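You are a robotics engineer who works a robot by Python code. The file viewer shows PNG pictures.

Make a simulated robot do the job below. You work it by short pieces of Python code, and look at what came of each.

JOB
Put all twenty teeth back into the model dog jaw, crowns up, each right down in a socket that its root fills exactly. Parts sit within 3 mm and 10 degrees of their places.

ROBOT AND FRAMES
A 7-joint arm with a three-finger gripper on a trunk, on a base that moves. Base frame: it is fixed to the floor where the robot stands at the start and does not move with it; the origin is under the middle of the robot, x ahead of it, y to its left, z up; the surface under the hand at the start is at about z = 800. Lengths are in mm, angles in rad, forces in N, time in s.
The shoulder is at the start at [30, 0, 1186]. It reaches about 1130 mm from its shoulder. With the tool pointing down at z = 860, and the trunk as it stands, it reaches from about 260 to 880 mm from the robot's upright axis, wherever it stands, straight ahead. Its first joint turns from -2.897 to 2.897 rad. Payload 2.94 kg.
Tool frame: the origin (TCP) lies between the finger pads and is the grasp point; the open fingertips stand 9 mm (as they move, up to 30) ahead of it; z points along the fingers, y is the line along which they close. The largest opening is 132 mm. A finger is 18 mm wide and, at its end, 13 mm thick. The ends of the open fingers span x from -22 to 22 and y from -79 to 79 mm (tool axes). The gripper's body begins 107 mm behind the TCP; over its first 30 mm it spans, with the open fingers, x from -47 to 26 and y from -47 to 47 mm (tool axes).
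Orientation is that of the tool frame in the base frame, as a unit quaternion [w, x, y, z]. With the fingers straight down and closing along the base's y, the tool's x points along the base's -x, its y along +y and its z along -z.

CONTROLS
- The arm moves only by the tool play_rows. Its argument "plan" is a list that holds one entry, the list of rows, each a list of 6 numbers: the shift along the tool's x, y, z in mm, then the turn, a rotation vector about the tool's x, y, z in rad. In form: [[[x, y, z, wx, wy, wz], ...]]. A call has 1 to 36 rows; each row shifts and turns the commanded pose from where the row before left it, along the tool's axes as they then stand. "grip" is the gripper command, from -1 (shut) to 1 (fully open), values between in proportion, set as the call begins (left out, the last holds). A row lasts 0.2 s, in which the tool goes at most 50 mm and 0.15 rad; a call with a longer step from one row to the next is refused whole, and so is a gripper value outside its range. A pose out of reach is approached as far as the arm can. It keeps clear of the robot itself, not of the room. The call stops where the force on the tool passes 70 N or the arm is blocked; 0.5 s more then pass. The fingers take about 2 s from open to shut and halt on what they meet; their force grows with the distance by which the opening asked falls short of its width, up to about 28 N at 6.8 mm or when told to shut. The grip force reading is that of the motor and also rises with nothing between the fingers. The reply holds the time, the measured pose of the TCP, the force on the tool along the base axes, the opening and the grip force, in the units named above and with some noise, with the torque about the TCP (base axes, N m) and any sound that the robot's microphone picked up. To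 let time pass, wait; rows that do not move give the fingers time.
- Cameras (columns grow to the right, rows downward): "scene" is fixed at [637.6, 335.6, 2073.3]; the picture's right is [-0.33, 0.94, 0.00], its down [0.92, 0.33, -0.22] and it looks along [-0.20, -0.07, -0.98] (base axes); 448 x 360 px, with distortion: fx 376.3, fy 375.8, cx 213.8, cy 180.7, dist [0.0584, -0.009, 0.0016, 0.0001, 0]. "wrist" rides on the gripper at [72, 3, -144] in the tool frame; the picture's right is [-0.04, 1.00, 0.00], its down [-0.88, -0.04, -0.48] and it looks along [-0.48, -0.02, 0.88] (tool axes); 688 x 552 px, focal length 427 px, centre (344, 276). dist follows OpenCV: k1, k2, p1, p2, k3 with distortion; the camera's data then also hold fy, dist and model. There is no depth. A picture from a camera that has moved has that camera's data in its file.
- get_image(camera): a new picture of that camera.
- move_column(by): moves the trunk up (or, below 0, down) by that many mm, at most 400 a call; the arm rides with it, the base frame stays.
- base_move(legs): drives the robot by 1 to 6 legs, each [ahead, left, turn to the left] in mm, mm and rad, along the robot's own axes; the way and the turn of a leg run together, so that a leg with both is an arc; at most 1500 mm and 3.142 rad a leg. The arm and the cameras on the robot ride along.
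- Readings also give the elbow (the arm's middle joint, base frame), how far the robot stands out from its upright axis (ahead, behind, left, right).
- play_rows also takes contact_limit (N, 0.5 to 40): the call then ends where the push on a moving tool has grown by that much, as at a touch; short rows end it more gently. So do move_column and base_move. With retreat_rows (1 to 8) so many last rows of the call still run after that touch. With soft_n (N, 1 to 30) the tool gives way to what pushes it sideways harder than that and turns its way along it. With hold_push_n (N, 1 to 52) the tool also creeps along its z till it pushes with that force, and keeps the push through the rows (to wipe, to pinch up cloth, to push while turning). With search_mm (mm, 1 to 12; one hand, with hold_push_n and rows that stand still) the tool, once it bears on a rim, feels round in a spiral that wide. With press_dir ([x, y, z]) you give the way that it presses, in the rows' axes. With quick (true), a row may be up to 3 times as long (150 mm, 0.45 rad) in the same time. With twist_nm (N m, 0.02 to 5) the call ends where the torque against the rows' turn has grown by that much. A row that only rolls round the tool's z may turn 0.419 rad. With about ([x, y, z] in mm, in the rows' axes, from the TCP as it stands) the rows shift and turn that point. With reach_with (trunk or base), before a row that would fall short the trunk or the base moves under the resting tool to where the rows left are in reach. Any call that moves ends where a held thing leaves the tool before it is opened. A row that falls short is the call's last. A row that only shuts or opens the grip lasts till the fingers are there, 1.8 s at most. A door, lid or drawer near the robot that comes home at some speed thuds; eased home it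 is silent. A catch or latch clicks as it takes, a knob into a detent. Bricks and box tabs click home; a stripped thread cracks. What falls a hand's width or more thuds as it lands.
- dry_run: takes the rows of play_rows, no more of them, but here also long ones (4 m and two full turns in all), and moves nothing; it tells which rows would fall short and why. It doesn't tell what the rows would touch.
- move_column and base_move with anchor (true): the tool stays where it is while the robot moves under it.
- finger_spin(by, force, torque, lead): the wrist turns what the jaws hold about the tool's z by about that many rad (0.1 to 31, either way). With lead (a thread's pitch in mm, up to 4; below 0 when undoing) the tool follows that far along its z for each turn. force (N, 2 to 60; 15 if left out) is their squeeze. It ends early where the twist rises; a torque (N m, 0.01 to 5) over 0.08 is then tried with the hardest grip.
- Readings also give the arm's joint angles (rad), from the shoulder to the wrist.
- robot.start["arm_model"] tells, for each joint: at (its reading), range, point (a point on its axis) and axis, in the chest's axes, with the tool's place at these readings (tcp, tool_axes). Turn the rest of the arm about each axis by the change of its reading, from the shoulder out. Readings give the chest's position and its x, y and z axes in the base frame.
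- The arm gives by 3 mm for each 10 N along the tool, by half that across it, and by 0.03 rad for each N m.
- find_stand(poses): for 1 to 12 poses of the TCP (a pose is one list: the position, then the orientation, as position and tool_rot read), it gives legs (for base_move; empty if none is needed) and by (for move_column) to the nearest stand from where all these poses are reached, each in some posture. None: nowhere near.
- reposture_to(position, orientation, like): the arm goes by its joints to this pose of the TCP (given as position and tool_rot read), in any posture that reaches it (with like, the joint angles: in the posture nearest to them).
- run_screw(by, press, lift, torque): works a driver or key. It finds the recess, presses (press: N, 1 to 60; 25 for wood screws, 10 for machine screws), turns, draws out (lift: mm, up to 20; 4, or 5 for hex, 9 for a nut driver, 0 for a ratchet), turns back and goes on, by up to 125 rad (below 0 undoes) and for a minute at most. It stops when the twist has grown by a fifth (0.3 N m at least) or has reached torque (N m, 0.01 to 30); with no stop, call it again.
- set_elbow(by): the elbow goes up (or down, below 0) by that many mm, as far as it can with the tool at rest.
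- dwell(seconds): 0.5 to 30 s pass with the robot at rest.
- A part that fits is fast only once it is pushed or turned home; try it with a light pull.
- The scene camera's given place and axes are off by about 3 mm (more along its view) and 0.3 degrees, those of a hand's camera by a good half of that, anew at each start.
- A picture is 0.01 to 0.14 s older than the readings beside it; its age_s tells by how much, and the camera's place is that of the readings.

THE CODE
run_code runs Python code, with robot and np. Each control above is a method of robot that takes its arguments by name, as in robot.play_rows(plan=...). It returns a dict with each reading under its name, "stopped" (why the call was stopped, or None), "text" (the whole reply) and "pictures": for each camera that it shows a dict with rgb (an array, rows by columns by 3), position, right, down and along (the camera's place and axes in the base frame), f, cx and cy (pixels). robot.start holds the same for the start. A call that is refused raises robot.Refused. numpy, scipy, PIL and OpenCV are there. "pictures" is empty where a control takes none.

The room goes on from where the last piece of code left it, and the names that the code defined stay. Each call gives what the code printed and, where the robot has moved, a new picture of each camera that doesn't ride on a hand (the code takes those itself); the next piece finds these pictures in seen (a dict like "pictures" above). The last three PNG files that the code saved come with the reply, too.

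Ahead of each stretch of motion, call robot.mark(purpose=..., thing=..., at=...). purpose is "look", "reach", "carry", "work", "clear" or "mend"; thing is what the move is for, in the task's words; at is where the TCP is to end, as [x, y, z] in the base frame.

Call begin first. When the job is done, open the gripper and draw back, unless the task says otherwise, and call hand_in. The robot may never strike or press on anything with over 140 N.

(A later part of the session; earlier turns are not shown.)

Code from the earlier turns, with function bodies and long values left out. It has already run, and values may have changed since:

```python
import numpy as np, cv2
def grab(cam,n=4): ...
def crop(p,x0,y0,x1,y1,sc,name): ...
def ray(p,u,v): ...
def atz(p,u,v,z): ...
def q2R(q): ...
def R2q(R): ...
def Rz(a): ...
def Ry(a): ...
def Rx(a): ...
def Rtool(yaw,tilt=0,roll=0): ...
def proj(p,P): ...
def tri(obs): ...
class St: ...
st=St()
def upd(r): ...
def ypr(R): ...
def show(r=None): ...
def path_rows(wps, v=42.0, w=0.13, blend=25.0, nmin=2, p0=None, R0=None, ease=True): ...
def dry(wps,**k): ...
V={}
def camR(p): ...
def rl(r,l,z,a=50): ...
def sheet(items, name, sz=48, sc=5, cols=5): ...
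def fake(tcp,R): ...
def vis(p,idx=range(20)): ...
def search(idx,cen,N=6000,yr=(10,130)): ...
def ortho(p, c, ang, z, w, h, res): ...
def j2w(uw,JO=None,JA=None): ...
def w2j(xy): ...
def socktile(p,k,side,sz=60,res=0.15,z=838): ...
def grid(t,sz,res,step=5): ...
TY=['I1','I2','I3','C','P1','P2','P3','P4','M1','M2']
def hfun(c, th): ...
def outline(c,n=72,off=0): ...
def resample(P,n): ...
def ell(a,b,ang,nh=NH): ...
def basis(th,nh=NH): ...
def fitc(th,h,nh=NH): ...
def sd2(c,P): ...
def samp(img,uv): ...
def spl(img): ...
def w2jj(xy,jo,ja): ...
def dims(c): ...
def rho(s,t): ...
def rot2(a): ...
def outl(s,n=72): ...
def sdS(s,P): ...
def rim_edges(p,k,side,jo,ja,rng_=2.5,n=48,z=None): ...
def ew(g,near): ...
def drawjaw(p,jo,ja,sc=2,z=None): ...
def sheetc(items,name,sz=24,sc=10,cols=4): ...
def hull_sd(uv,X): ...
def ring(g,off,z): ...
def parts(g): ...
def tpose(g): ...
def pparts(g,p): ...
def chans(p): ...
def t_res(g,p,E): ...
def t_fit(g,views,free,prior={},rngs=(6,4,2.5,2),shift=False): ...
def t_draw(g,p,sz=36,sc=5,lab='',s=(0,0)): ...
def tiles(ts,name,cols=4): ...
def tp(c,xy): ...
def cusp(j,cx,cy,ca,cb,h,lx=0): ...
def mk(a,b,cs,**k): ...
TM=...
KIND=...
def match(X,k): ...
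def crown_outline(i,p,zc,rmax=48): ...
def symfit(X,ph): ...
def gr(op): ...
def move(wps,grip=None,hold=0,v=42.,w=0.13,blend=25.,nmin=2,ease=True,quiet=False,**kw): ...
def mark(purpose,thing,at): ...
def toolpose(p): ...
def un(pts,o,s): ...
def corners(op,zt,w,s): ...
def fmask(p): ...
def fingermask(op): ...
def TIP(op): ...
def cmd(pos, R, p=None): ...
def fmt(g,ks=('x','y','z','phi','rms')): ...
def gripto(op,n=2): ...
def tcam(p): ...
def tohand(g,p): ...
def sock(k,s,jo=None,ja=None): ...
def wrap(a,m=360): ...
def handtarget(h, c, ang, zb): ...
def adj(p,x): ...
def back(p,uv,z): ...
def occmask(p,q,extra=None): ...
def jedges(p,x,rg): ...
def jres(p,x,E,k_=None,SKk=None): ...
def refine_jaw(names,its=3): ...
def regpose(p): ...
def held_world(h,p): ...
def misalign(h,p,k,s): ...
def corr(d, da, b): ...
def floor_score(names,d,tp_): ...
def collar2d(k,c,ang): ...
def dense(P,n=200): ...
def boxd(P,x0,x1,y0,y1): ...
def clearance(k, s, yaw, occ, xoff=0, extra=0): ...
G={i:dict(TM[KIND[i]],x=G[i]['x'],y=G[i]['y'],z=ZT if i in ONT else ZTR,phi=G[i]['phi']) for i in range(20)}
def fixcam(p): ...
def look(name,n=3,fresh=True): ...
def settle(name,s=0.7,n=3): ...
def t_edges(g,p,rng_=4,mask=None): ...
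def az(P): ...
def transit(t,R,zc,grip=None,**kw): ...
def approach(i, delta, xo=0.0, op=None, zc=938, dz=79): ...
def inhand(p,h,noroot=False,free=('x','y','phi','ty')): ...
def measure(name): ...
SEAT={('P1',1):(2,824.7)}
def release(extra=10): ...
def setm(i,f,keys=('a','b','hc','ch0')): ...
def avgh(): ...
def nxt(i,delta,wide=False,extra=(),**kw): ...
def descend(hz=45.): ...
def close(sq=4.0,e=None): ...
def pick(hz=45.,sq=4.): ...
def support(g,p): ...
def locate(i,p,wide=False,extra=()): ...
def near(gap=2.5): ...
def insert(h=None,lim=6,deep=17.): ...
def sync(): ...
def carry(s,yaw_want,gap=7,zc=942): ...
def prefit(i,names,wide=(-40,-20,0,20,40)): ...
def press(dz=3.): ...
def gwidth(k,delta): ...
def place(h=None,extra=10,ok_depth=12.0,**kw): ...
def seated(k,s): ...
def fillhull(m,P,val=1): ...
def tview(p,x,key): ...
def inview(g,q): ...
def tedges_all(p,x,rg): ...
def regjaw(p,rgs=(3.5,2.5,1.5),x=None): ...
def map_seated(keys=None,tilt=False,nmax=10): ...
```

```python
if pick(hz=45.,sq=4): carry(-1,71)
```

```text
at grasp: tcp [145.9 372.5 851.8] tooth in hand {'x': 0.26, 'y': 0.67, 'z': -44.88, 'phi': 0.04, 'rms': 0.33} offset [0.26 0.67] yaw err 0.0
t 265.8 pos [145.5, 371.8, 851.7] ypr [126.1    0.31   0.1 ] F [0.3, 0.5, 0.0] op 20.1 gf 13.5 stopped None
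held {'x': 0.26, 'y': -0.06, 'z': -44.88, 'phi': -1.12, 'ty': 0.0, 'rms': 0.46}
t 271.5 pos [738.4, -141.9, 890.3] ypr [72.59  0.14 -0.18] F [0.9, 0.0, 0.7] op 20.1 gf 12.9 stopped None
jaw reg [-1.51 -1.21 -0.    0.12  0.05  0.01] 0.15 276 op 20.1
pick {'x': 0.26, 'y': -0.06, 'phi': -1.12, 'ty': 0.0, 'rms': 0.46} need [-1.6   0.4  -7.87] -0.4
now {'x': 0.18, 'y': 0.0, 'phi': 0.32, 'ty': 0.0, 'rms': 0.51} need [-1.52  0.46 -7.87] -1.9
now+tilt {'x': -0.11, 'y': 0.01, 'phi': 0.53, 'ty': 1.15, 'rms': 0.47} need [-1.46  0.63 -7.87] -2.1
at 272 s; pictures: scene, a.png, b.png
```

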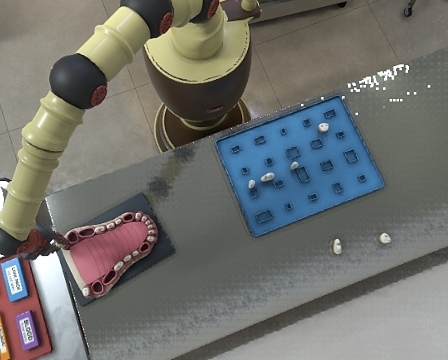

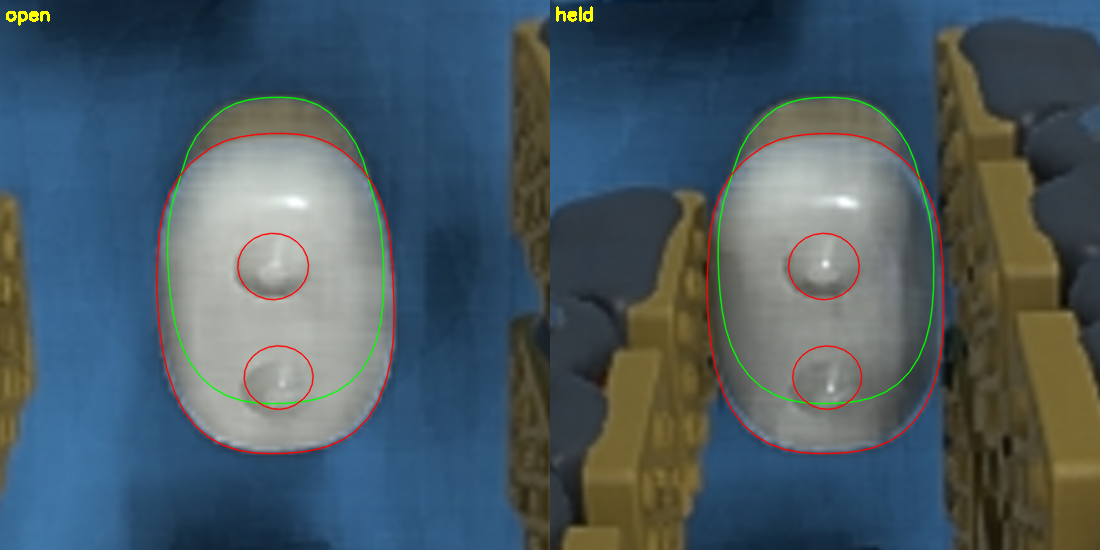

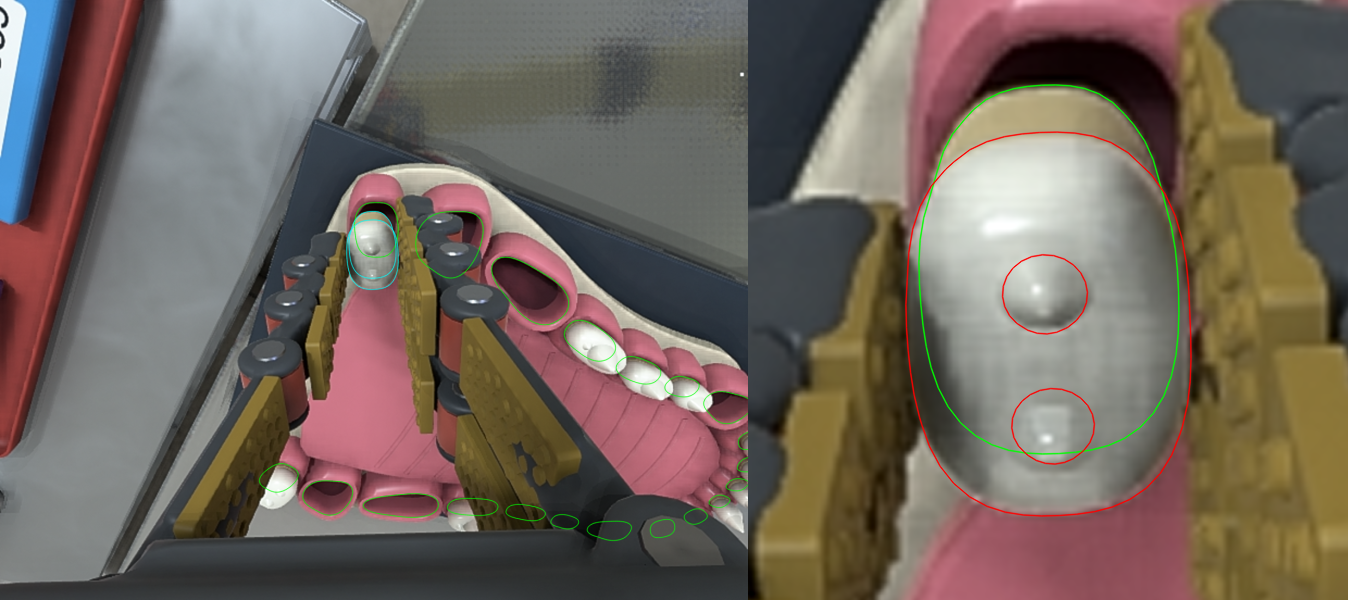

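```python
ok=place(lim=6,deep=16.8)
G[5].update(x=304.,y=410.5,phi=-48.); G[4].update(x=238.,y=482.); G[6].update(x=345.5,y=366.)
vs=[V[n] for n in('A','h8','h7','h3')]
fr=['x','y','phi','a','b','a3','a4','a5','cx0','ca0','cb0','ch0','cx1','ca1','cb1','ch1']
g=t_fit(G[5],vs,['x','y','phi'],rngs=(8,5,3),shift=2.)
g=t_fit(g,vs,fr,dict(cx0=2,ca0=1,cb0=1,ch0=4,cx1=2,ca1=1,cb1=1,ch1=4,a3=.02,a4=.02,a5=.01),rngs=(6,4,2),shift=2.); print({k:round(float(g[k]),3) for k in fr+['rms']})
ts=[t_draw(g,p,sz=60,sc=3,s=s) for p,s in zip(vs,g['sh'])]; G[5]=g; TM['P4'].update({k:g[k] for k in fr[3:]}); G[17].update({k:g[k] for k in fr[3:]})
for i,names in((4,('h8','h1','C','h2')),(6,('A','h12','h8','h0'))):
    vs=[V[n] for n in names]; best=None
    for ph in ((176,-4) if i==4 else (0,180)):
        g=dict(G[i],phi=ph,ch0=50,lx0=9,cx0=1)
        g=t_fit(g,vs,['x','y','phi'],rngs=(10,6),shift=2.)
        fr=['x','y','phi','cx0','ca0','cb0','ch0','lx0','ex']
        g=t_fit(g,vs,fr,dict(cx0=2,ca0=1,cb0=1,ch0=4,lx0=8,ex=.3),rngs=(8,5,3,2),shift=2.); sup=np.mean([support(g,dict(p,cx=p['cx']+s[0],cy=p['cy']+s[1])) for p,s in zip(vs,g['sh'])])
        print(i,{k:round(float(g[k]),2) for k in fr+['rms']},round(sup,2))
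        if best is None or sup>best[0]: best=(sup,g)
    g=G[i]=best[1]; ts+=[t_draw(g,p,sz=90,sc=2,s=s) for p,s in zip(vs,g['sh'])]
tiles(ts,'a.png',4)
```

```text
insert: stopped in row 7: the force on the tool  F [1.2, -0.5, 0.7] []
in: {'x': 0.3, 'y': -0.02, 'z': -44.88, 'phi': 0.0, 'rms': 0.47} off [ 0.34 -0.26 13.31] -0.2 op 20.1
t 275.6 pos [735.2, -140.8, 868.4] ypr [71.2   0.19  0.13] F [0.2, -0.8, -1.4] op 30.5 gf 0.1 stopped None
released: offset in hand axes [0.23 0.48] angle -0.2 rms 0.46
{'x': 304.232, 'y': 412.009, 'phi': -49.0, 'a': 24.857, 'b': 11.46, 'a3': 0.072, 'a4': -0.023, 'a5': -0.016, 'cx0': -3.754, 'ca0': 14.676, 'cb0': 8.615, 'ch0': 22.985, 'cx1': 13.91, 'ca1': 7.069, 'cb1': 6.452, 'ch1': 11.314, 'rms': 0.346}
4 {'x': 249.5, 'y': 476.66, 'phi': 187.0, 'cx0': 7.58, 'ca0': 6.6, 'cb0': 13.06, 'ch0': 45.1, 'lx0': -9.2, 'ex': 2.3, 'rms': 0.56} 0.22
4 {'x': 235.51, 'y': 483.99, 'phi': -23.2, 'cx0': 0.67, 'ca0': 12.65, 'cb0': 8.81, 'ch0': 49.16, 'lx0': 12.4, 'ex': 1.45, 'rms': 0.43} 0.77
code20:20: RuntimeWarning: divide by zero encountered in scalar power
  t=TT[::2]; out.append(np.vstack([np.c_[cx+lx*s*s+(ca*w+.4)*np.cos(t),cy+(cb*w+.4)*np.sin(t),np.full(24,hr+hc+h*s)] for s in np.linspace(0,1,6) for w in [1-s**g['ex']]]))
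code20:20: RuntimeWarning: invalid value encountered in multiply
  t=TT[::2]; out.append(np.vstack([np.c_[cx+lx*s*s+(ca*w+.4)*np.cos(t),cy+(cb*w+.4)*np.sin(t),np.full(24,hr+hc+h*s)] for s in np.linspace(0,1,6) for w in [1-s**g['ex']]]))
code20:24: RuntimeWarning: invalid value encountered in matmul
  R,t=tpose(g); return [proj(p,P@R.T+t) for P in parts(g)]
6 {'x': 344.76, 'y': 367.76, 'phi': 0.94, 'cx0': 1.17, 'ca0': 12.1, 'cb0': 8.4, 'ch0': 47.65, 'lx0': 11.41, 'ex': 1.56, 'rms': 0.39} 0.85
6 {'x': 347.48, 'y': 363.93, 'phi': 179.21, 'cx0': -4.04, 'ca0': 10.24, 'cb0': 8.03, 'ch0': 73.95, 'lx0': 19.21, 'ex': 1.43, 'rms': 0.7} 0.37
at 276 s; pictures: scene, c.png, a.png
```

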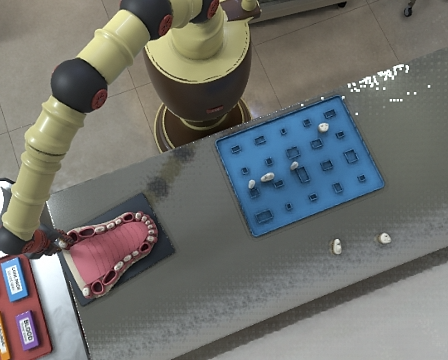

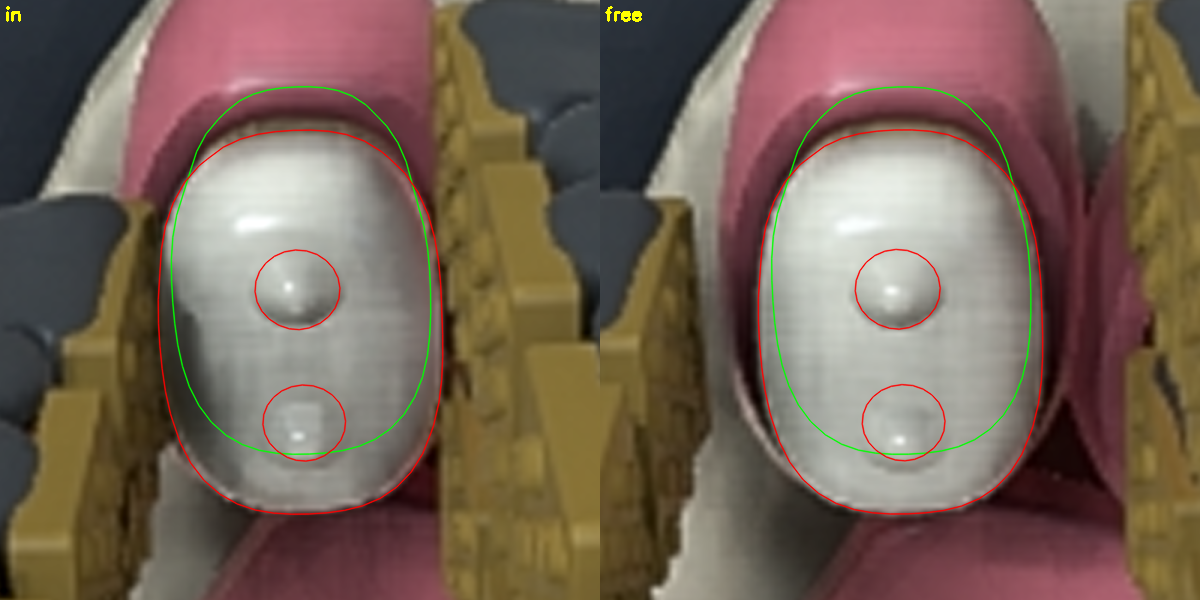

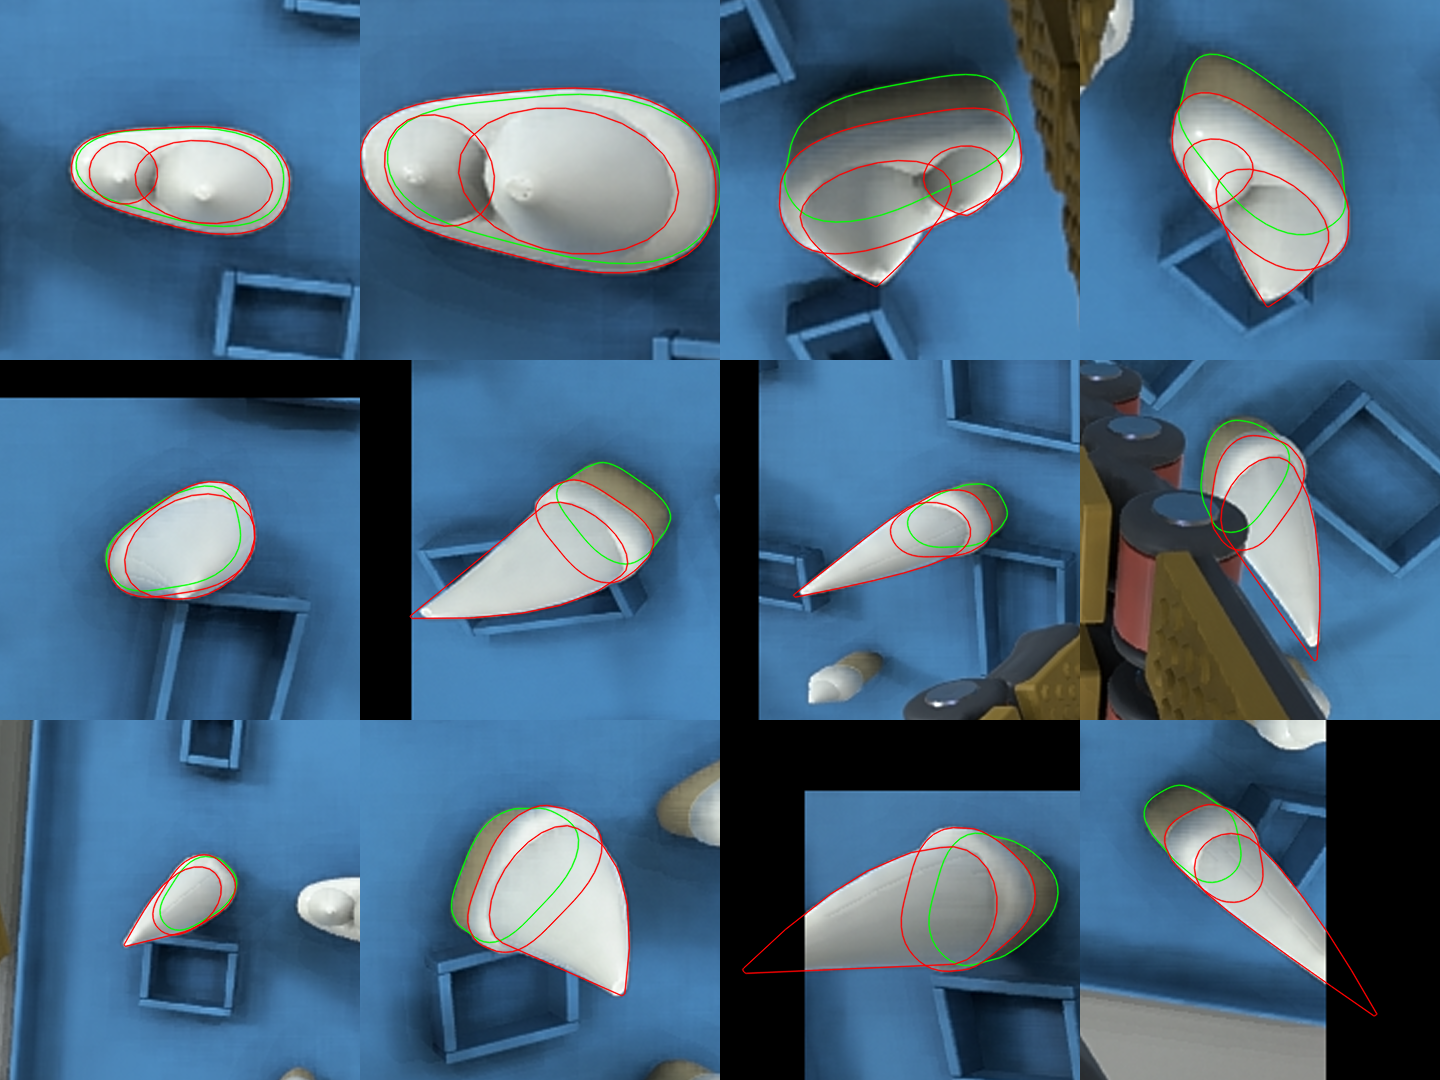

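```python
u=dict(cx0=1.,ca0=12.3,cb0=8.5,ch0=47.7,lx0=11.5,ex=1.55); TM['C'].update(u); G[4].update(u); G[6].update(u)
XO={}
for k in('P4','M1','C'):
    P=dense(ring(TM[k],0,0)[:,:2],600); up=P[P[:,1]>0]; up=up[np.argsort(up[:,0])]; xs=np.arange(-12,3,.1)
    XO[k]=float(xs[np.argmin(np.abs(np.interp(xs-4,up[:,0],up[:,1])-np.interp(xs+4,up[:,0],up[:,1])))])
print(XO)
allk=[(k,s) for k in TY for s in(1,-1)]
for k in('P4','M1','C'):
    for s in(1,-1):
        c,a=sock(k,s); occ=[o for o in allk if o!=(k,s) and not(k=='P4' and o[0]=='M1')]
        for d in(0,180): print(k,s,round(wrap(a+d)),clearance(k,s,a+d,occ,xoff=-XO[k]*(1 if d==0 else -1),extra=5))
prefit(17,['B','h8'],wide=(-10,0,10))
if ok: nxt(17,-180,xo=XO['P4'],wide=(-10,0,10))
```

```text
{'P4': -6.30000000000002, 'M1': -3.50000000000003, 'C': -3.7000000000000295}
P4 1 -20 (23.1, {('P3', 1): (5.4, 15.7)})
P4 1 160 (23.1, {('P3', 1): (6.4, 15.2)})
P4 -1 -60 (23.1, {('P3', -1): (6.4, 15.2)})
P4 -1 120 (23.1, {('P3', -1): (5.4, 15.7)})
M1 1 -44 (32.5, {('P4', 1): (13.7, 14.1), ('M2', 1): (12.9, 18.3)})
M1 1 136 (32.5, {('P4', 1): (4.1, 19.9), ('M2', 1): (6.1, 23.9)})
M1 -1 -37 (32.5, {('P4', -1): (4.1, 19.9), ('M2', -1): (6.1, 23.9)})
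M1 -1 143 (32.5, {('P4', -1): (13.7, 14.1), ('M2', -1): (12.9, 18.3)})
C 1 -31 (19.6, {('I1', 1): (51.4, 37.1), ('I2', 1): (33.0, 27.1), ('I3', 1): (9.8, 11.1), ('P1', 1): (9.0, 18.6), ('P2', 1): (31.7, 41.8)})
C 1 149 (19.6, {('I1', 1): (25.0, 59.2), ('I2', 1): (14.1, 41.6), ('I3', 1): (-1.7, 18.9), ('P1', 1): (6.8, 20.0), ('P2', 1): (28.9, 44.1)})
C -1 -50 (19.6, {('I1', -1): (25.0, 59.2), ('I2', -1): (14.1, 41.6), ('I3', -1): (-1.7, 18.9), ('P1', -1): (6.8, 20.0), ('P2', -1): (28.9, 44.1)})
C -1 130 (19.6, {('I1', -1): (51.4, 37.1), ('I2', -1): (33.0, 27.1), ('I3', -1): (9.8, 11.1), ('P1', -1): (9.0, 18.6), ('P2', -1): (31.7, 41.8)})
prefit 17 {'x': 451.55, 'y': 695.27, 'z': 801.6, 'phi': 197.8, 'rms': 0.2} 0.87
t 281.5 pos [457.5, 696.6, 878.6] ypr [17.95  0.13 -0.1 ] F [-0.8, -0.3, 0.0] op 44.4 gf 0.0 stopped None
locate 17 P4 {'x': 452.04, 'y': 695.06, 'z': 801.6, 'phi': 197.71, 'rms': 0.33} support 0.87 free: {'x': 451.95, 'y': 695.04, 'phi': 197.79, 'a': 24.86, 'b': 11.48, 'hc': 11.39, 'ch0': 22.98, 'rms': 0.3}
at 282 s; pictures: scene, a.png
```

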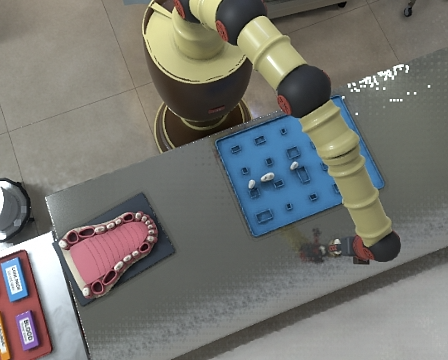

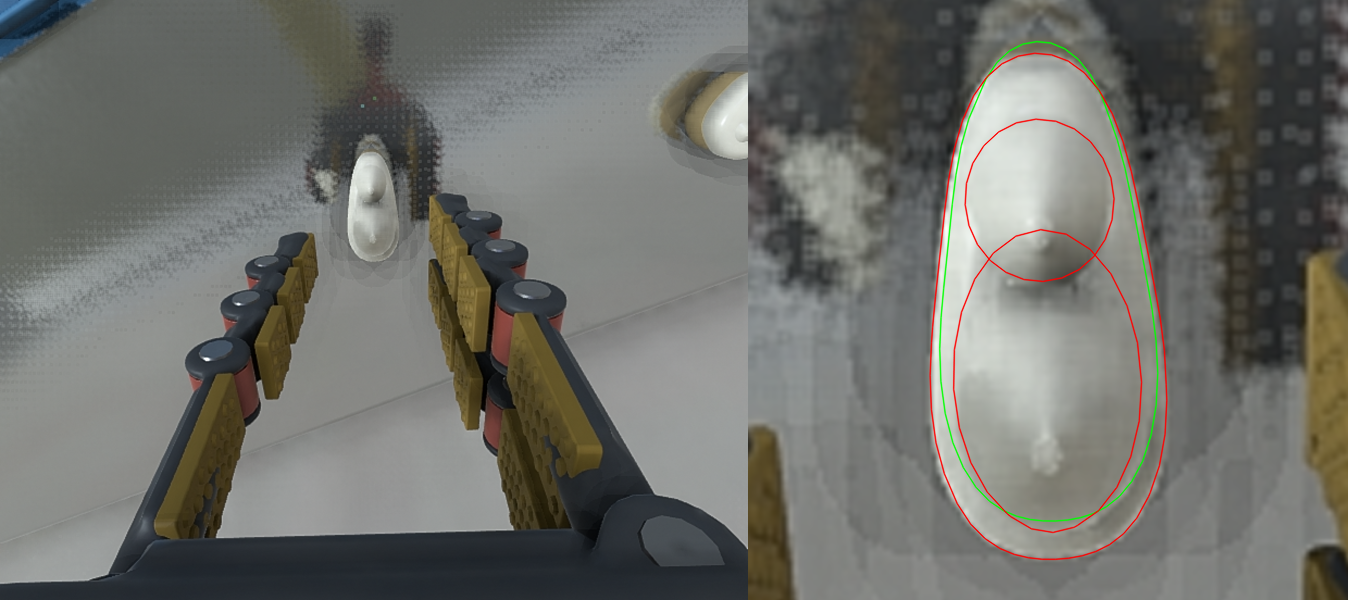

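```python
if pick(hz=45.,sq=4.5): carry(-1,120)
```

```text
at grasp: tcp [457.4 696.  845.9] tooth in hand {'x': -6.64, 'y': 0.01, 'z': -44.71, 'phi': 179.39, 'rms': 0.33} offset [-0.34 -0.05] yaw err -0.6
t 286.4 pos [457.4, 695.8, 847.1] ypr [17.38  0.2  -0.55] F [-0.1, 0.0, 1.5] op 25.0 gf 16.5 stopped None
held {'x': -6.77, 'y': -0.28, 'z': -44.71, 'phi': 179.97, 'ty': 0.0, 'rms': 0.47}
t 292.1 pos [676.9, -80.1, 889.2] ypr [119.74   0.16   0.04] F [-0.5, -1.2, -0.4] op 25.0 gf 17.0 stopped None
jaw reg [-0.67 -1.03  1.23 -0.09  0.09  0.06] 0.15 353 op 25.0
pick {'x': -6.77, 'y': -0.28, 'phi': 179.97, 'ty': 0.0, 'rms': 0.47} need [-3.39 -0.78 -8.09] -0.2
now {'x': -6.72, 'y': -0.21, 'phi': 180.14, 'ty': 0.0, 'rms': 0.47} need [-3.31 -0.8  -8.09] -0.4
now+tilt {'x': -6.76, 'y': -0.21, 'phi': 180.12, 'ty': -0.12, 'rms': 0.47} need [-3.32 -0.77 -8.09] -0.3
at 293 s; pictures: scene, a.png, b.png
```

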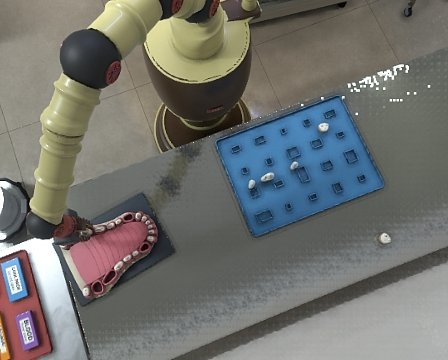

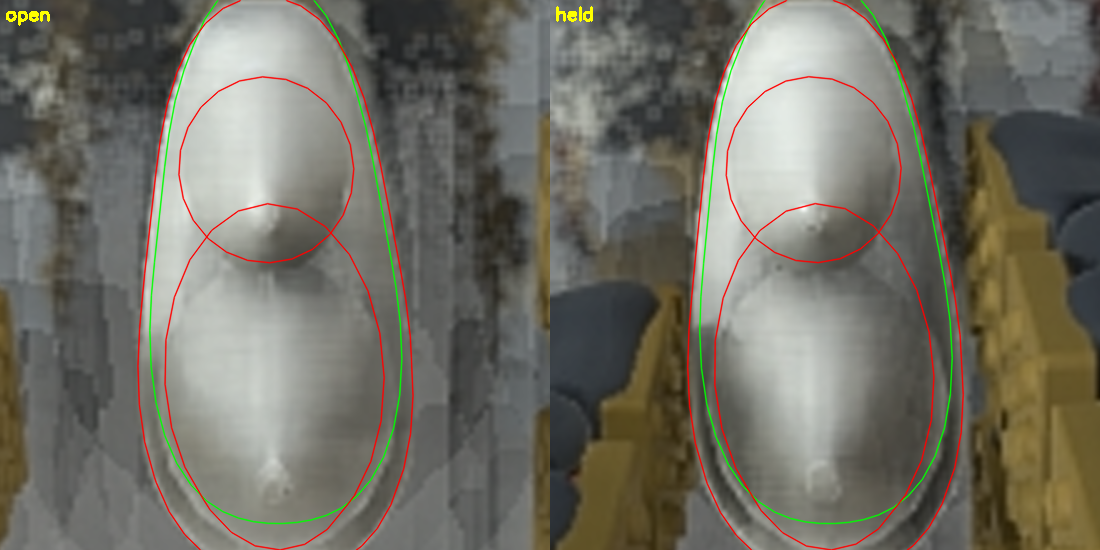

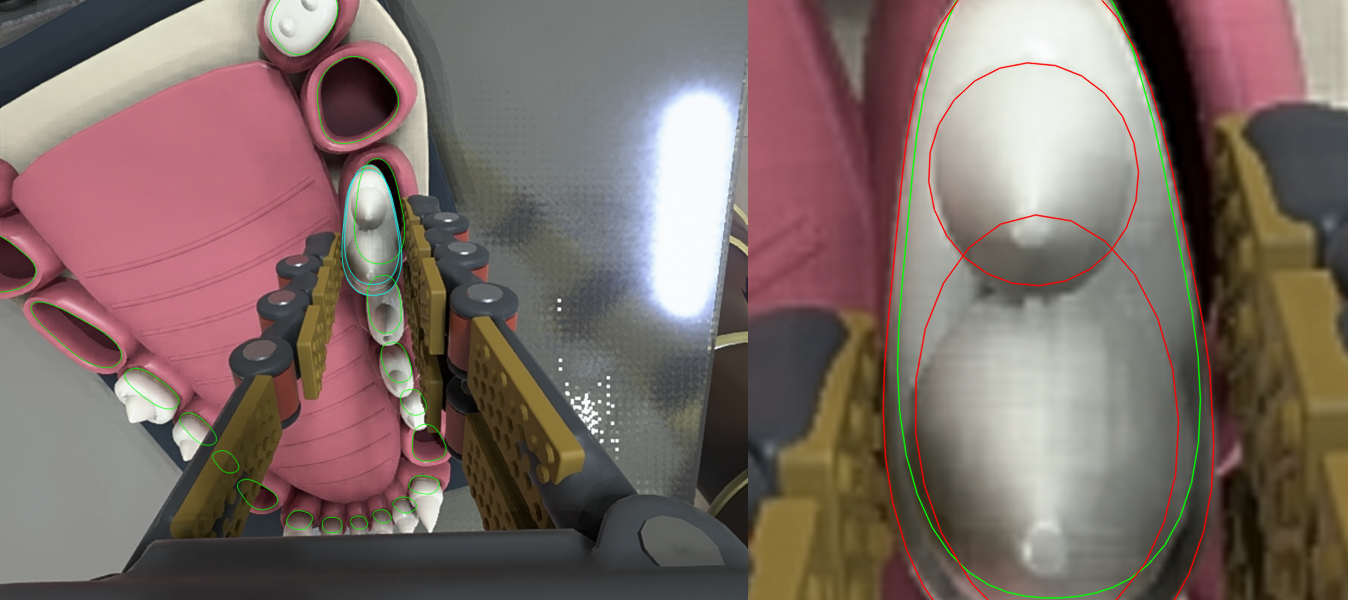

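```python
if place(lim=7,deep=16.8): nxt(5,180,xo=XO['P4'],wide=(-10,0,10),zc=950)
```

```text
insert: no stop F [0.2, 0.3, 5.0] []
in: {'x': -6.57, 'y': -0.15, 'z': -44.71, 'phi': 180.49, 'rms': 0.41} off [ 0.17 -0.55 13.9 ] -0.7 op 25.0
t 295.9 pos [673.9, -80.5, 868.2] ypr [119.59   0.12   0.2 ] F [0.8, 0.1, -0.1] op 34.8 gf 0.1 stopped None
released: offset in hand axes [ 0.15 -0.19] angle 0.3 rms 0.42
t 300.8 pos [301.4, 417.6, 885.7] ypr [130.97   0.2    0.16] F [-0.7, 0.4, 0.2] op 43.8 gf 0.1 stopped None
locate 5 P4 {'x': 304.12, 'y': 411.76, 'z': 807.0, 'phi': -49.16, 'rms': 0.37} support 0.89 free: {'x': 304.48, 'y': 411.32, 'phi': -49.1, 'a': 24.31, 'b': 11.33, 'hc': 13.24, 'ch0': 22.98, 'rms': 0.39}
at 302 s; pictures: scene, c.png, a.png
```

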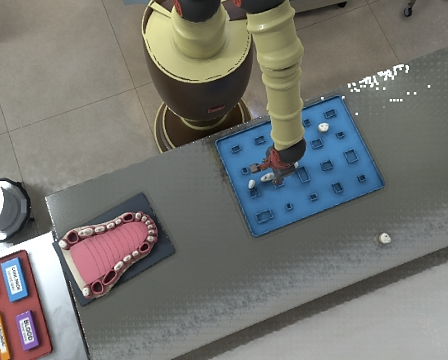

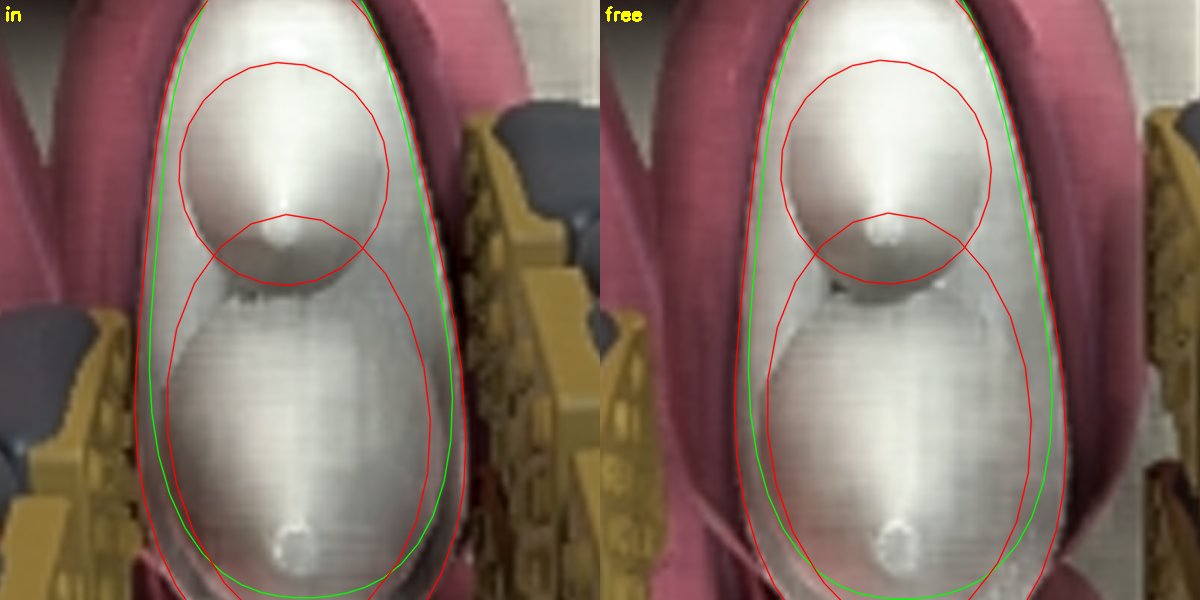

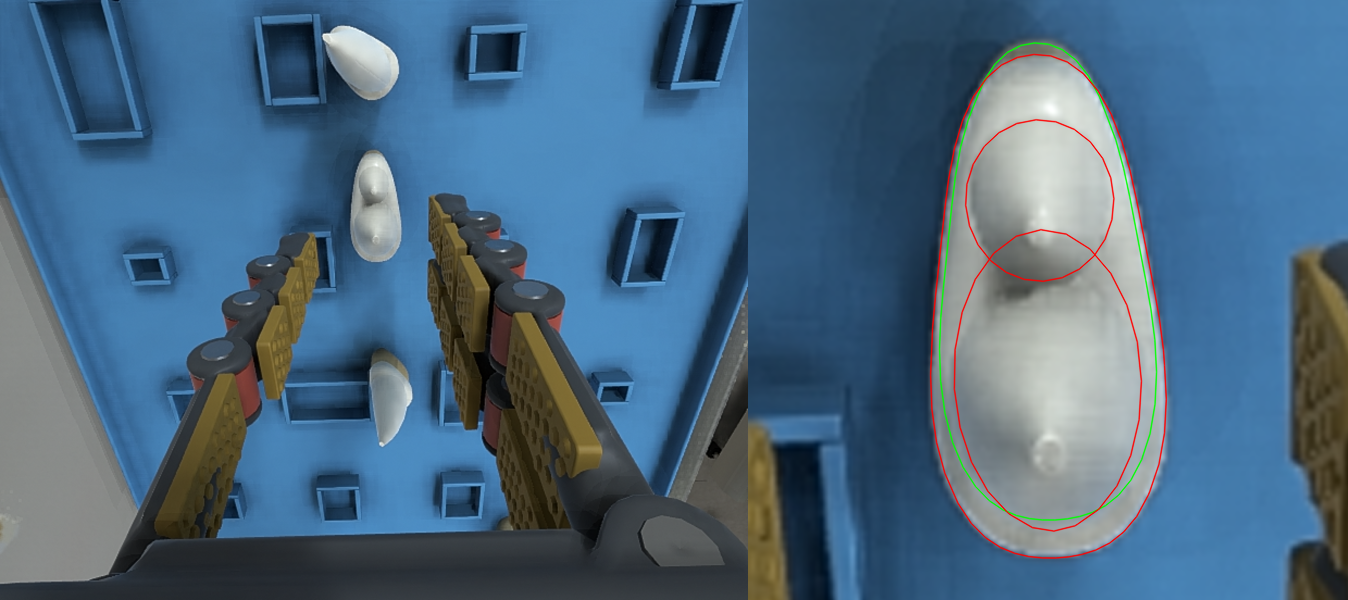

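```python
def pick(hz=45.,sq=4.):
    e=descend(hz); ts=[t_draw(st.h,tcam(st.v),sz=68,sc=4,lab='open')]; ok=np.abs(e).max()<3 and st.h['rms']<.7
    if ok:
        close(sq,e); ts.append(t_draw(st.h,tcam(st.v),sz=68,sc=4,lab='held')); w=gwidth(KIND[st.i],st.delta); ok=-2<st.r['opening']-w<3 and st.r['grasp_force']>5
    tiles(ts,'a.png',2); return ok
if pick(hz=45.,sq=3.5): carry(1,160,zc=965)
```

```text
at grasp: tcp [300.7 416.  850.6] tooth in hand {'x': -5.52, 'y': 0.05, 'z': -44.53, 'phi': -180.02, 'rms': 0.39} offset [0.78 0.05] yaw err -0.0
t 304.7 pos [300.8, 416.2, 852.6] ypr [130.97  -0.06   0.15] F [1.3, 0.1, 1.3] op 24.7 gf 16.5 stopped None
held {'x': -6.1, 'y': -0.19, 'z': -44.53, 'phi': -179.95, 'ty': 0.0, 'rms': 0.52}
t 309.9 pos [776.9, 38.6, 889.6] ypr [159.83  -0.07   0.25] F [-0.3, -0.2, -0.6] op 24.7 gf 16.1 stopped None
jaw reg [-0.6  -1.63  0.1   0.1  -0.05 -0.12] 0.16 310 op 24.7
pick {'x': -6.1, 'y': -0.19, 'phi': -179.95, 'ty': 0.0, 'rms': 0.52} need [-0.48  0.93 -6.97] 0.0
now {'x': -6.13, 'y': -0.26, 'phi': -180.17, 'ty': 0.0, 'rms': 0.52} need [-0.53  0.88 -6.97] 0.3
now+tilt {'x': -6.62, 'y': -0.26, 'phi': -180.14, 'ty': -1.81, 'rms': 0.45} need [-0.84  0.99 -6.97] 0.2
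at 311 s; pictures: scene, a.png, b.png
```

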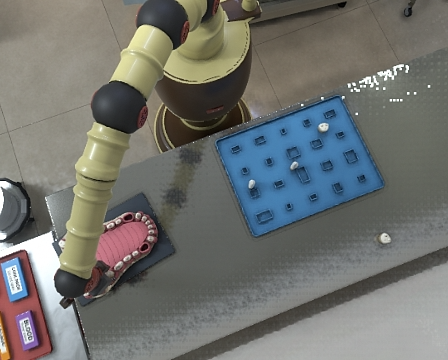

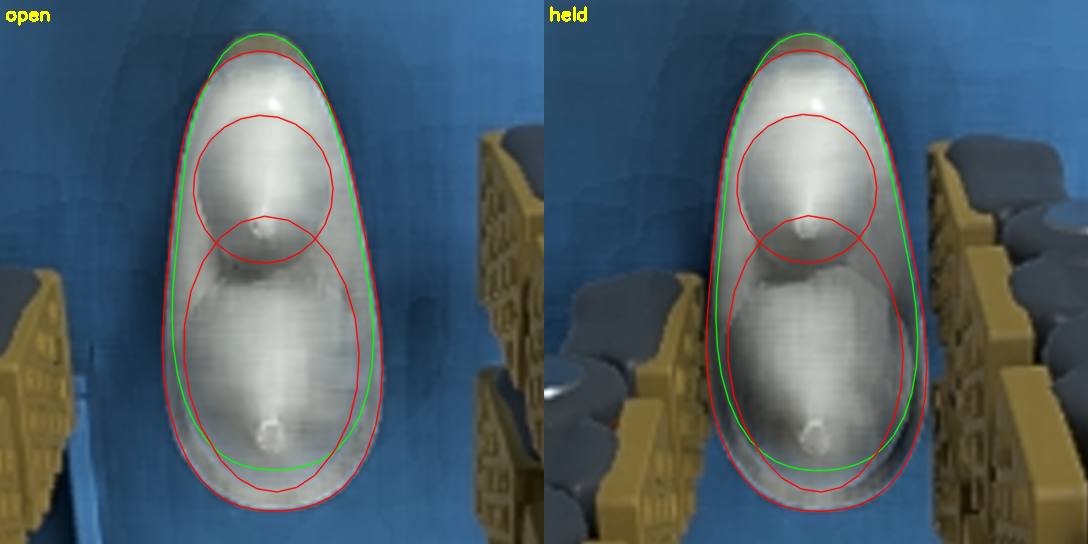

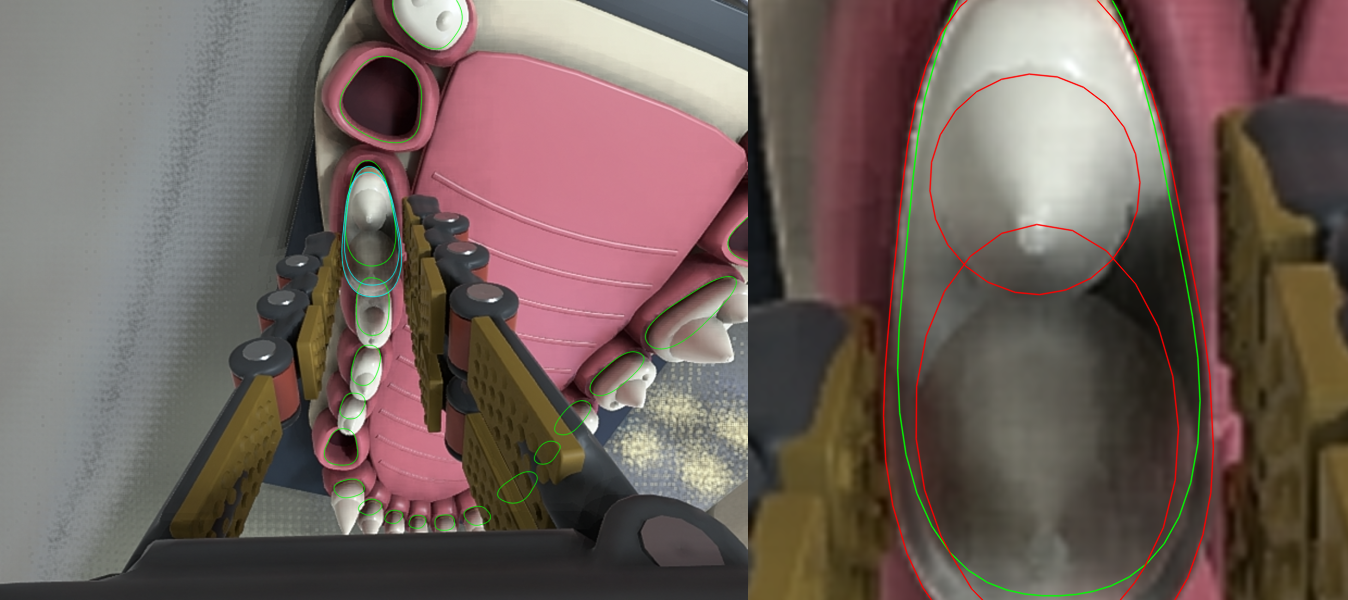

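```python
ok=place(lim=7,deep=16.8)
SEAT['I3',1][1].update(phi=sock('I3',1)[1],cb0=6.3,ch0=19.5)
map_seated()
prefit(10,['h11','g11','h1'],wide=(-10,0,10))
if ok: nxt(10,180,xo=XO['M1'],wide=(-10,0,10),zc=945)
```

```text
insert: stopped in row 6: the force on the tool  F [-1.5, -1.7, 0.9] []
in: {'x': -5.97, 'y': -0.11, 'z': -44.53, 'phi': -179.59, 'rms': 0.41} off [ 0.02 -0.07 12.36] -0.3 op 24.7
t 313.6 pos [774.7, 40.7, 868.6] ypr [159.72  -0.19   0.27] F [-0.6, -0.1, 0.1] op 34.7 gf 0.1 stopped None
released: offset in hand axes [ 0.38 -0.14] angle 0.2 rms 0.38
('P1', 1) 10 dxy [-0.33  0.04] z 824.95 ang -1.6 ch 6.9 tilt 0.0 0.0 rms 0.34
('P1', -1) 10 dxy [ 0.2  -0.23] z 824.97 ang 0.7 ch 6.9 tilt 0.0 0.0 rms 0.33
('P2', -1) 10 dxy [0.04 0.44] z 825.06 ang 0.8 ch 9.9 tilt 0.0 0.0 rms 0.46
('P2', 1) 10 dxy [-0.28 -0.14] z 824.94 ang 1.4 ch 10.2 tilt 0.0 0.0 rms 0.34
('P3', 1) 10 dxy [-0.04 -0.52] z 825.0 ang 0.3 ch 13.5 tilt 0.0 0.0 rms 0.5
('P3', -1) 7 dxy [ 0.04 -0.5 ] z 825.39 ang 0.5 ch 11.0 tilt 0.0 0.0 rms 0.33
('I1', 1) 9 dxy [-0.11 -0.26] z 824.86 ang -0.3 ch 9.1 tilt 0.0 0.0 rms 0.41
('I1', -1) 9 dxy [-0.16 -0.22] z 824.94 ang -0.3 ch 9.2 tilt 0.0 0.0 rms 0.38
('I2', -1) 8 dxy [ 0.05 -0.  ] z 824.9 ang 1.0 ch 12.1 tilt 0.0 0.0 rms 0.33
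('I2', 1) 4 dxy [-0.15 -0.25] z 824.56 ang 0.5 ch 12.9 tilt 0.0 0.0 rms 0.41
('I3', 1) 2 dxy [-0.03  0.31] z 824.44 ang -5.4 ch 20.0 tilt 0.0 0.0 rms 0.67
('I3', -1) 2 dxy [-0.39  0.07] z 824.65 ang 1.0 ch 20.8 tilt 0.0 0.0 rms 0.45
('M2', 1) 3 dxy [-0.27 -0.12] z 824.89 ang -0.5 ch 4.0 tilt 0.0 0.0 rms 0.67
('M2', -1) 3 dxy [-0.07  0.26] z 824.9 ang -1.5 ch 4.0 tilt 0.0 0.0 rms 0.55
('P4', -1) 3 dxy [0.03 0.42] z 823.46 ang 0.4 ch 24.4 tilt 0.0 0.0 rms 0.69
('P4', 1) 1 dxy [-0.22  0.22] z 825.02 ang 0.2 ch 23.0 tilt 0.0 0.0 rms 0.36
prefit 10 {'x': 71.07, 'y': 538.05, 'z': 807.0, 'phi': 28.43, 'rms': 0.33} 0.92
t 319.4 pos [70.2, 537.1, 885.3] ypr [-151.51   -0.03    0.11] F [0.1, -0.9, 0.5] op 53.7 gf 0.0 stopped None
locate 10 M1 {'x': 71.28, 'y': 539.55, 'z': 807.0, 'phi': 28.39, 'rms': 0.39} support 0.88 free: {'x': 71.59, 'y': 539.7, 'phi': 28.37, 'a': 15.22, 'b': 16.4, 'hc': 12.45, 'ch0': 8.0, 'rms': 0.35}
at 320 s; pictures: scene, c.png, a.png
```

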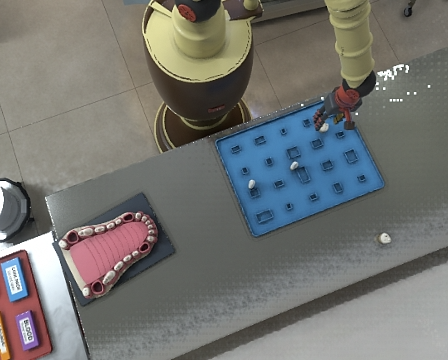

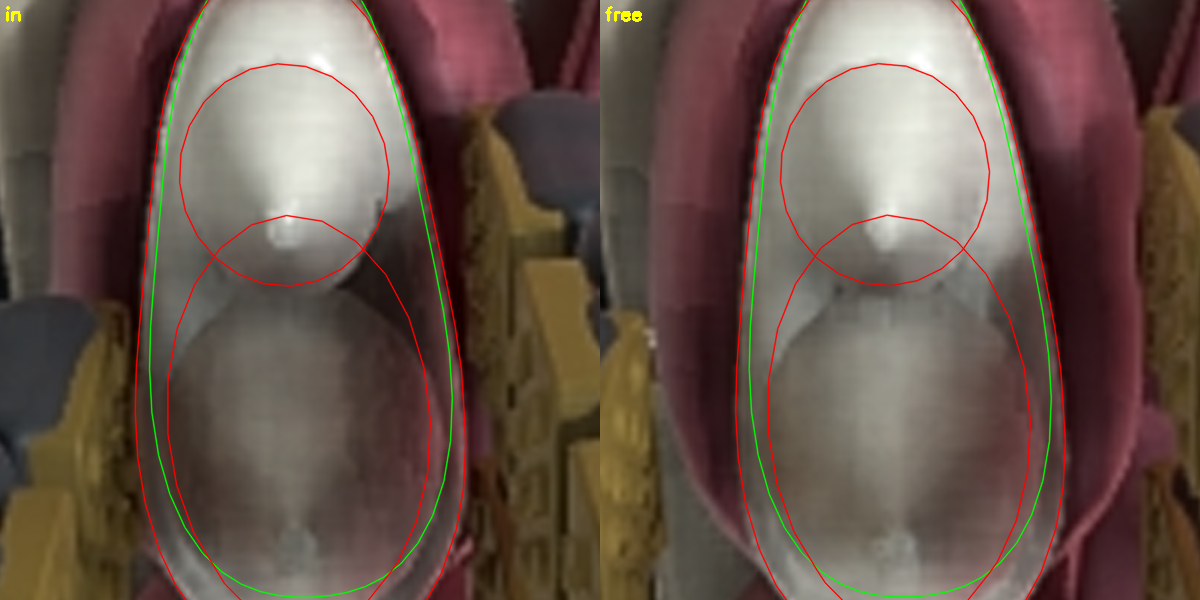

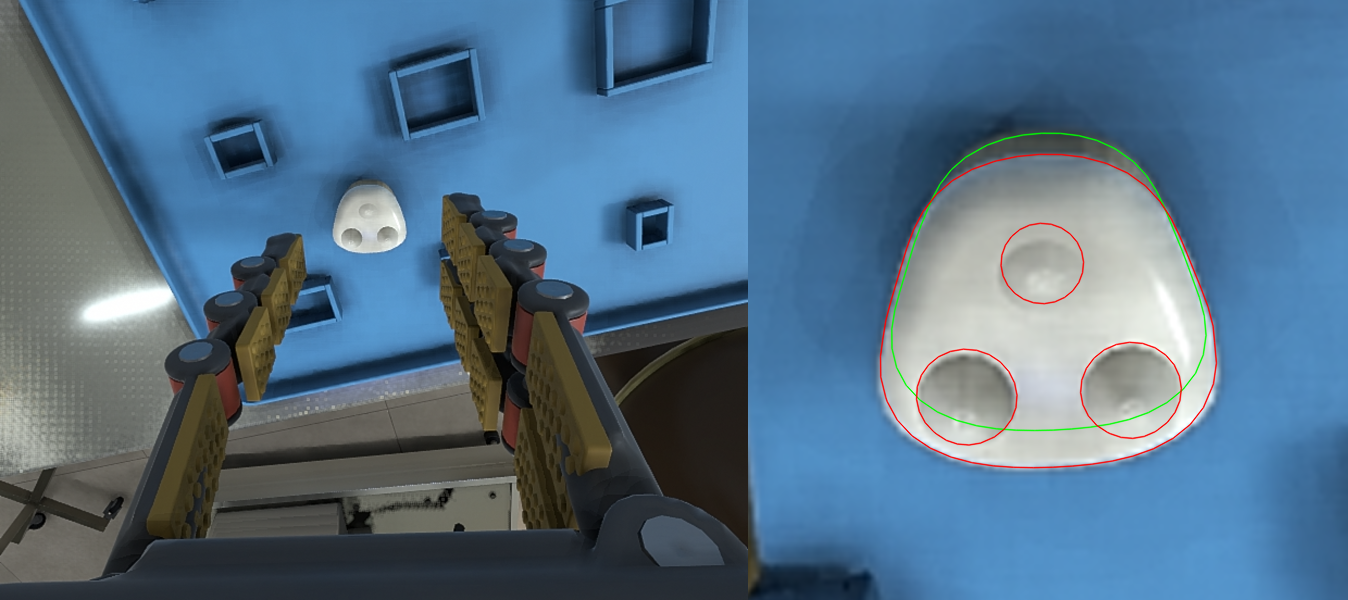

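```python
if pick(hz=45.,sq=4): carry(-1,143,zc=950)
```

```text
at grasp: tcp [ 66.1 536.7 851.6] tooth in hand {'x': -4.34, 'y': -0.56, 'z': -44.89, 'phi': 180.23, 'rms': 0.32} offset [-0.84 -0.55] yaw err 0.2
t 323.9 pos [67.1, 537.4, 850.8] ypr [-151.51   -0.06    0.22] F [-0.5, 2.0, 0.9] op 33.9 gf 15.9 stopped None
held {'x': -4.8, 'y': 0.78, 'z': -44.89, 'phi': 181.13, 'ty': 0.0, 'rms': 0.44}
t 330.2 pos [702.3, -123.1, 891.1] ypr [141.57  -0.18   0.18] F [-0.8, 0.8, -0.5] op 33.9 gf 15.9 stopped None
jaw reg [-0.98 -1.13 -0.45  0.02  0.08  0.18] 0.13 664 op 33.9
pick {'x': -4.8, 'y': 0.78, 'phi': 181.13, 'ty': 0.0, 'rms': 0.44} need [ 1.71  2.67 -7.44] 0.0
now {'x': -4.83, 'y': 0.72, 'phi': 182.58, 'ty': 0.0, 'rms': 0.49} need [ 1.65  2.64 -7.44] -1.4
now+tilt {'x': -5.33, 'y': 0.73, 'phi': 183.19, 'ty': -1.74, 'rms': 0.44} need [ 1.39  2.87 -7.43] -2.1
at 331 s; pictures: scene, a.png, b.png
```

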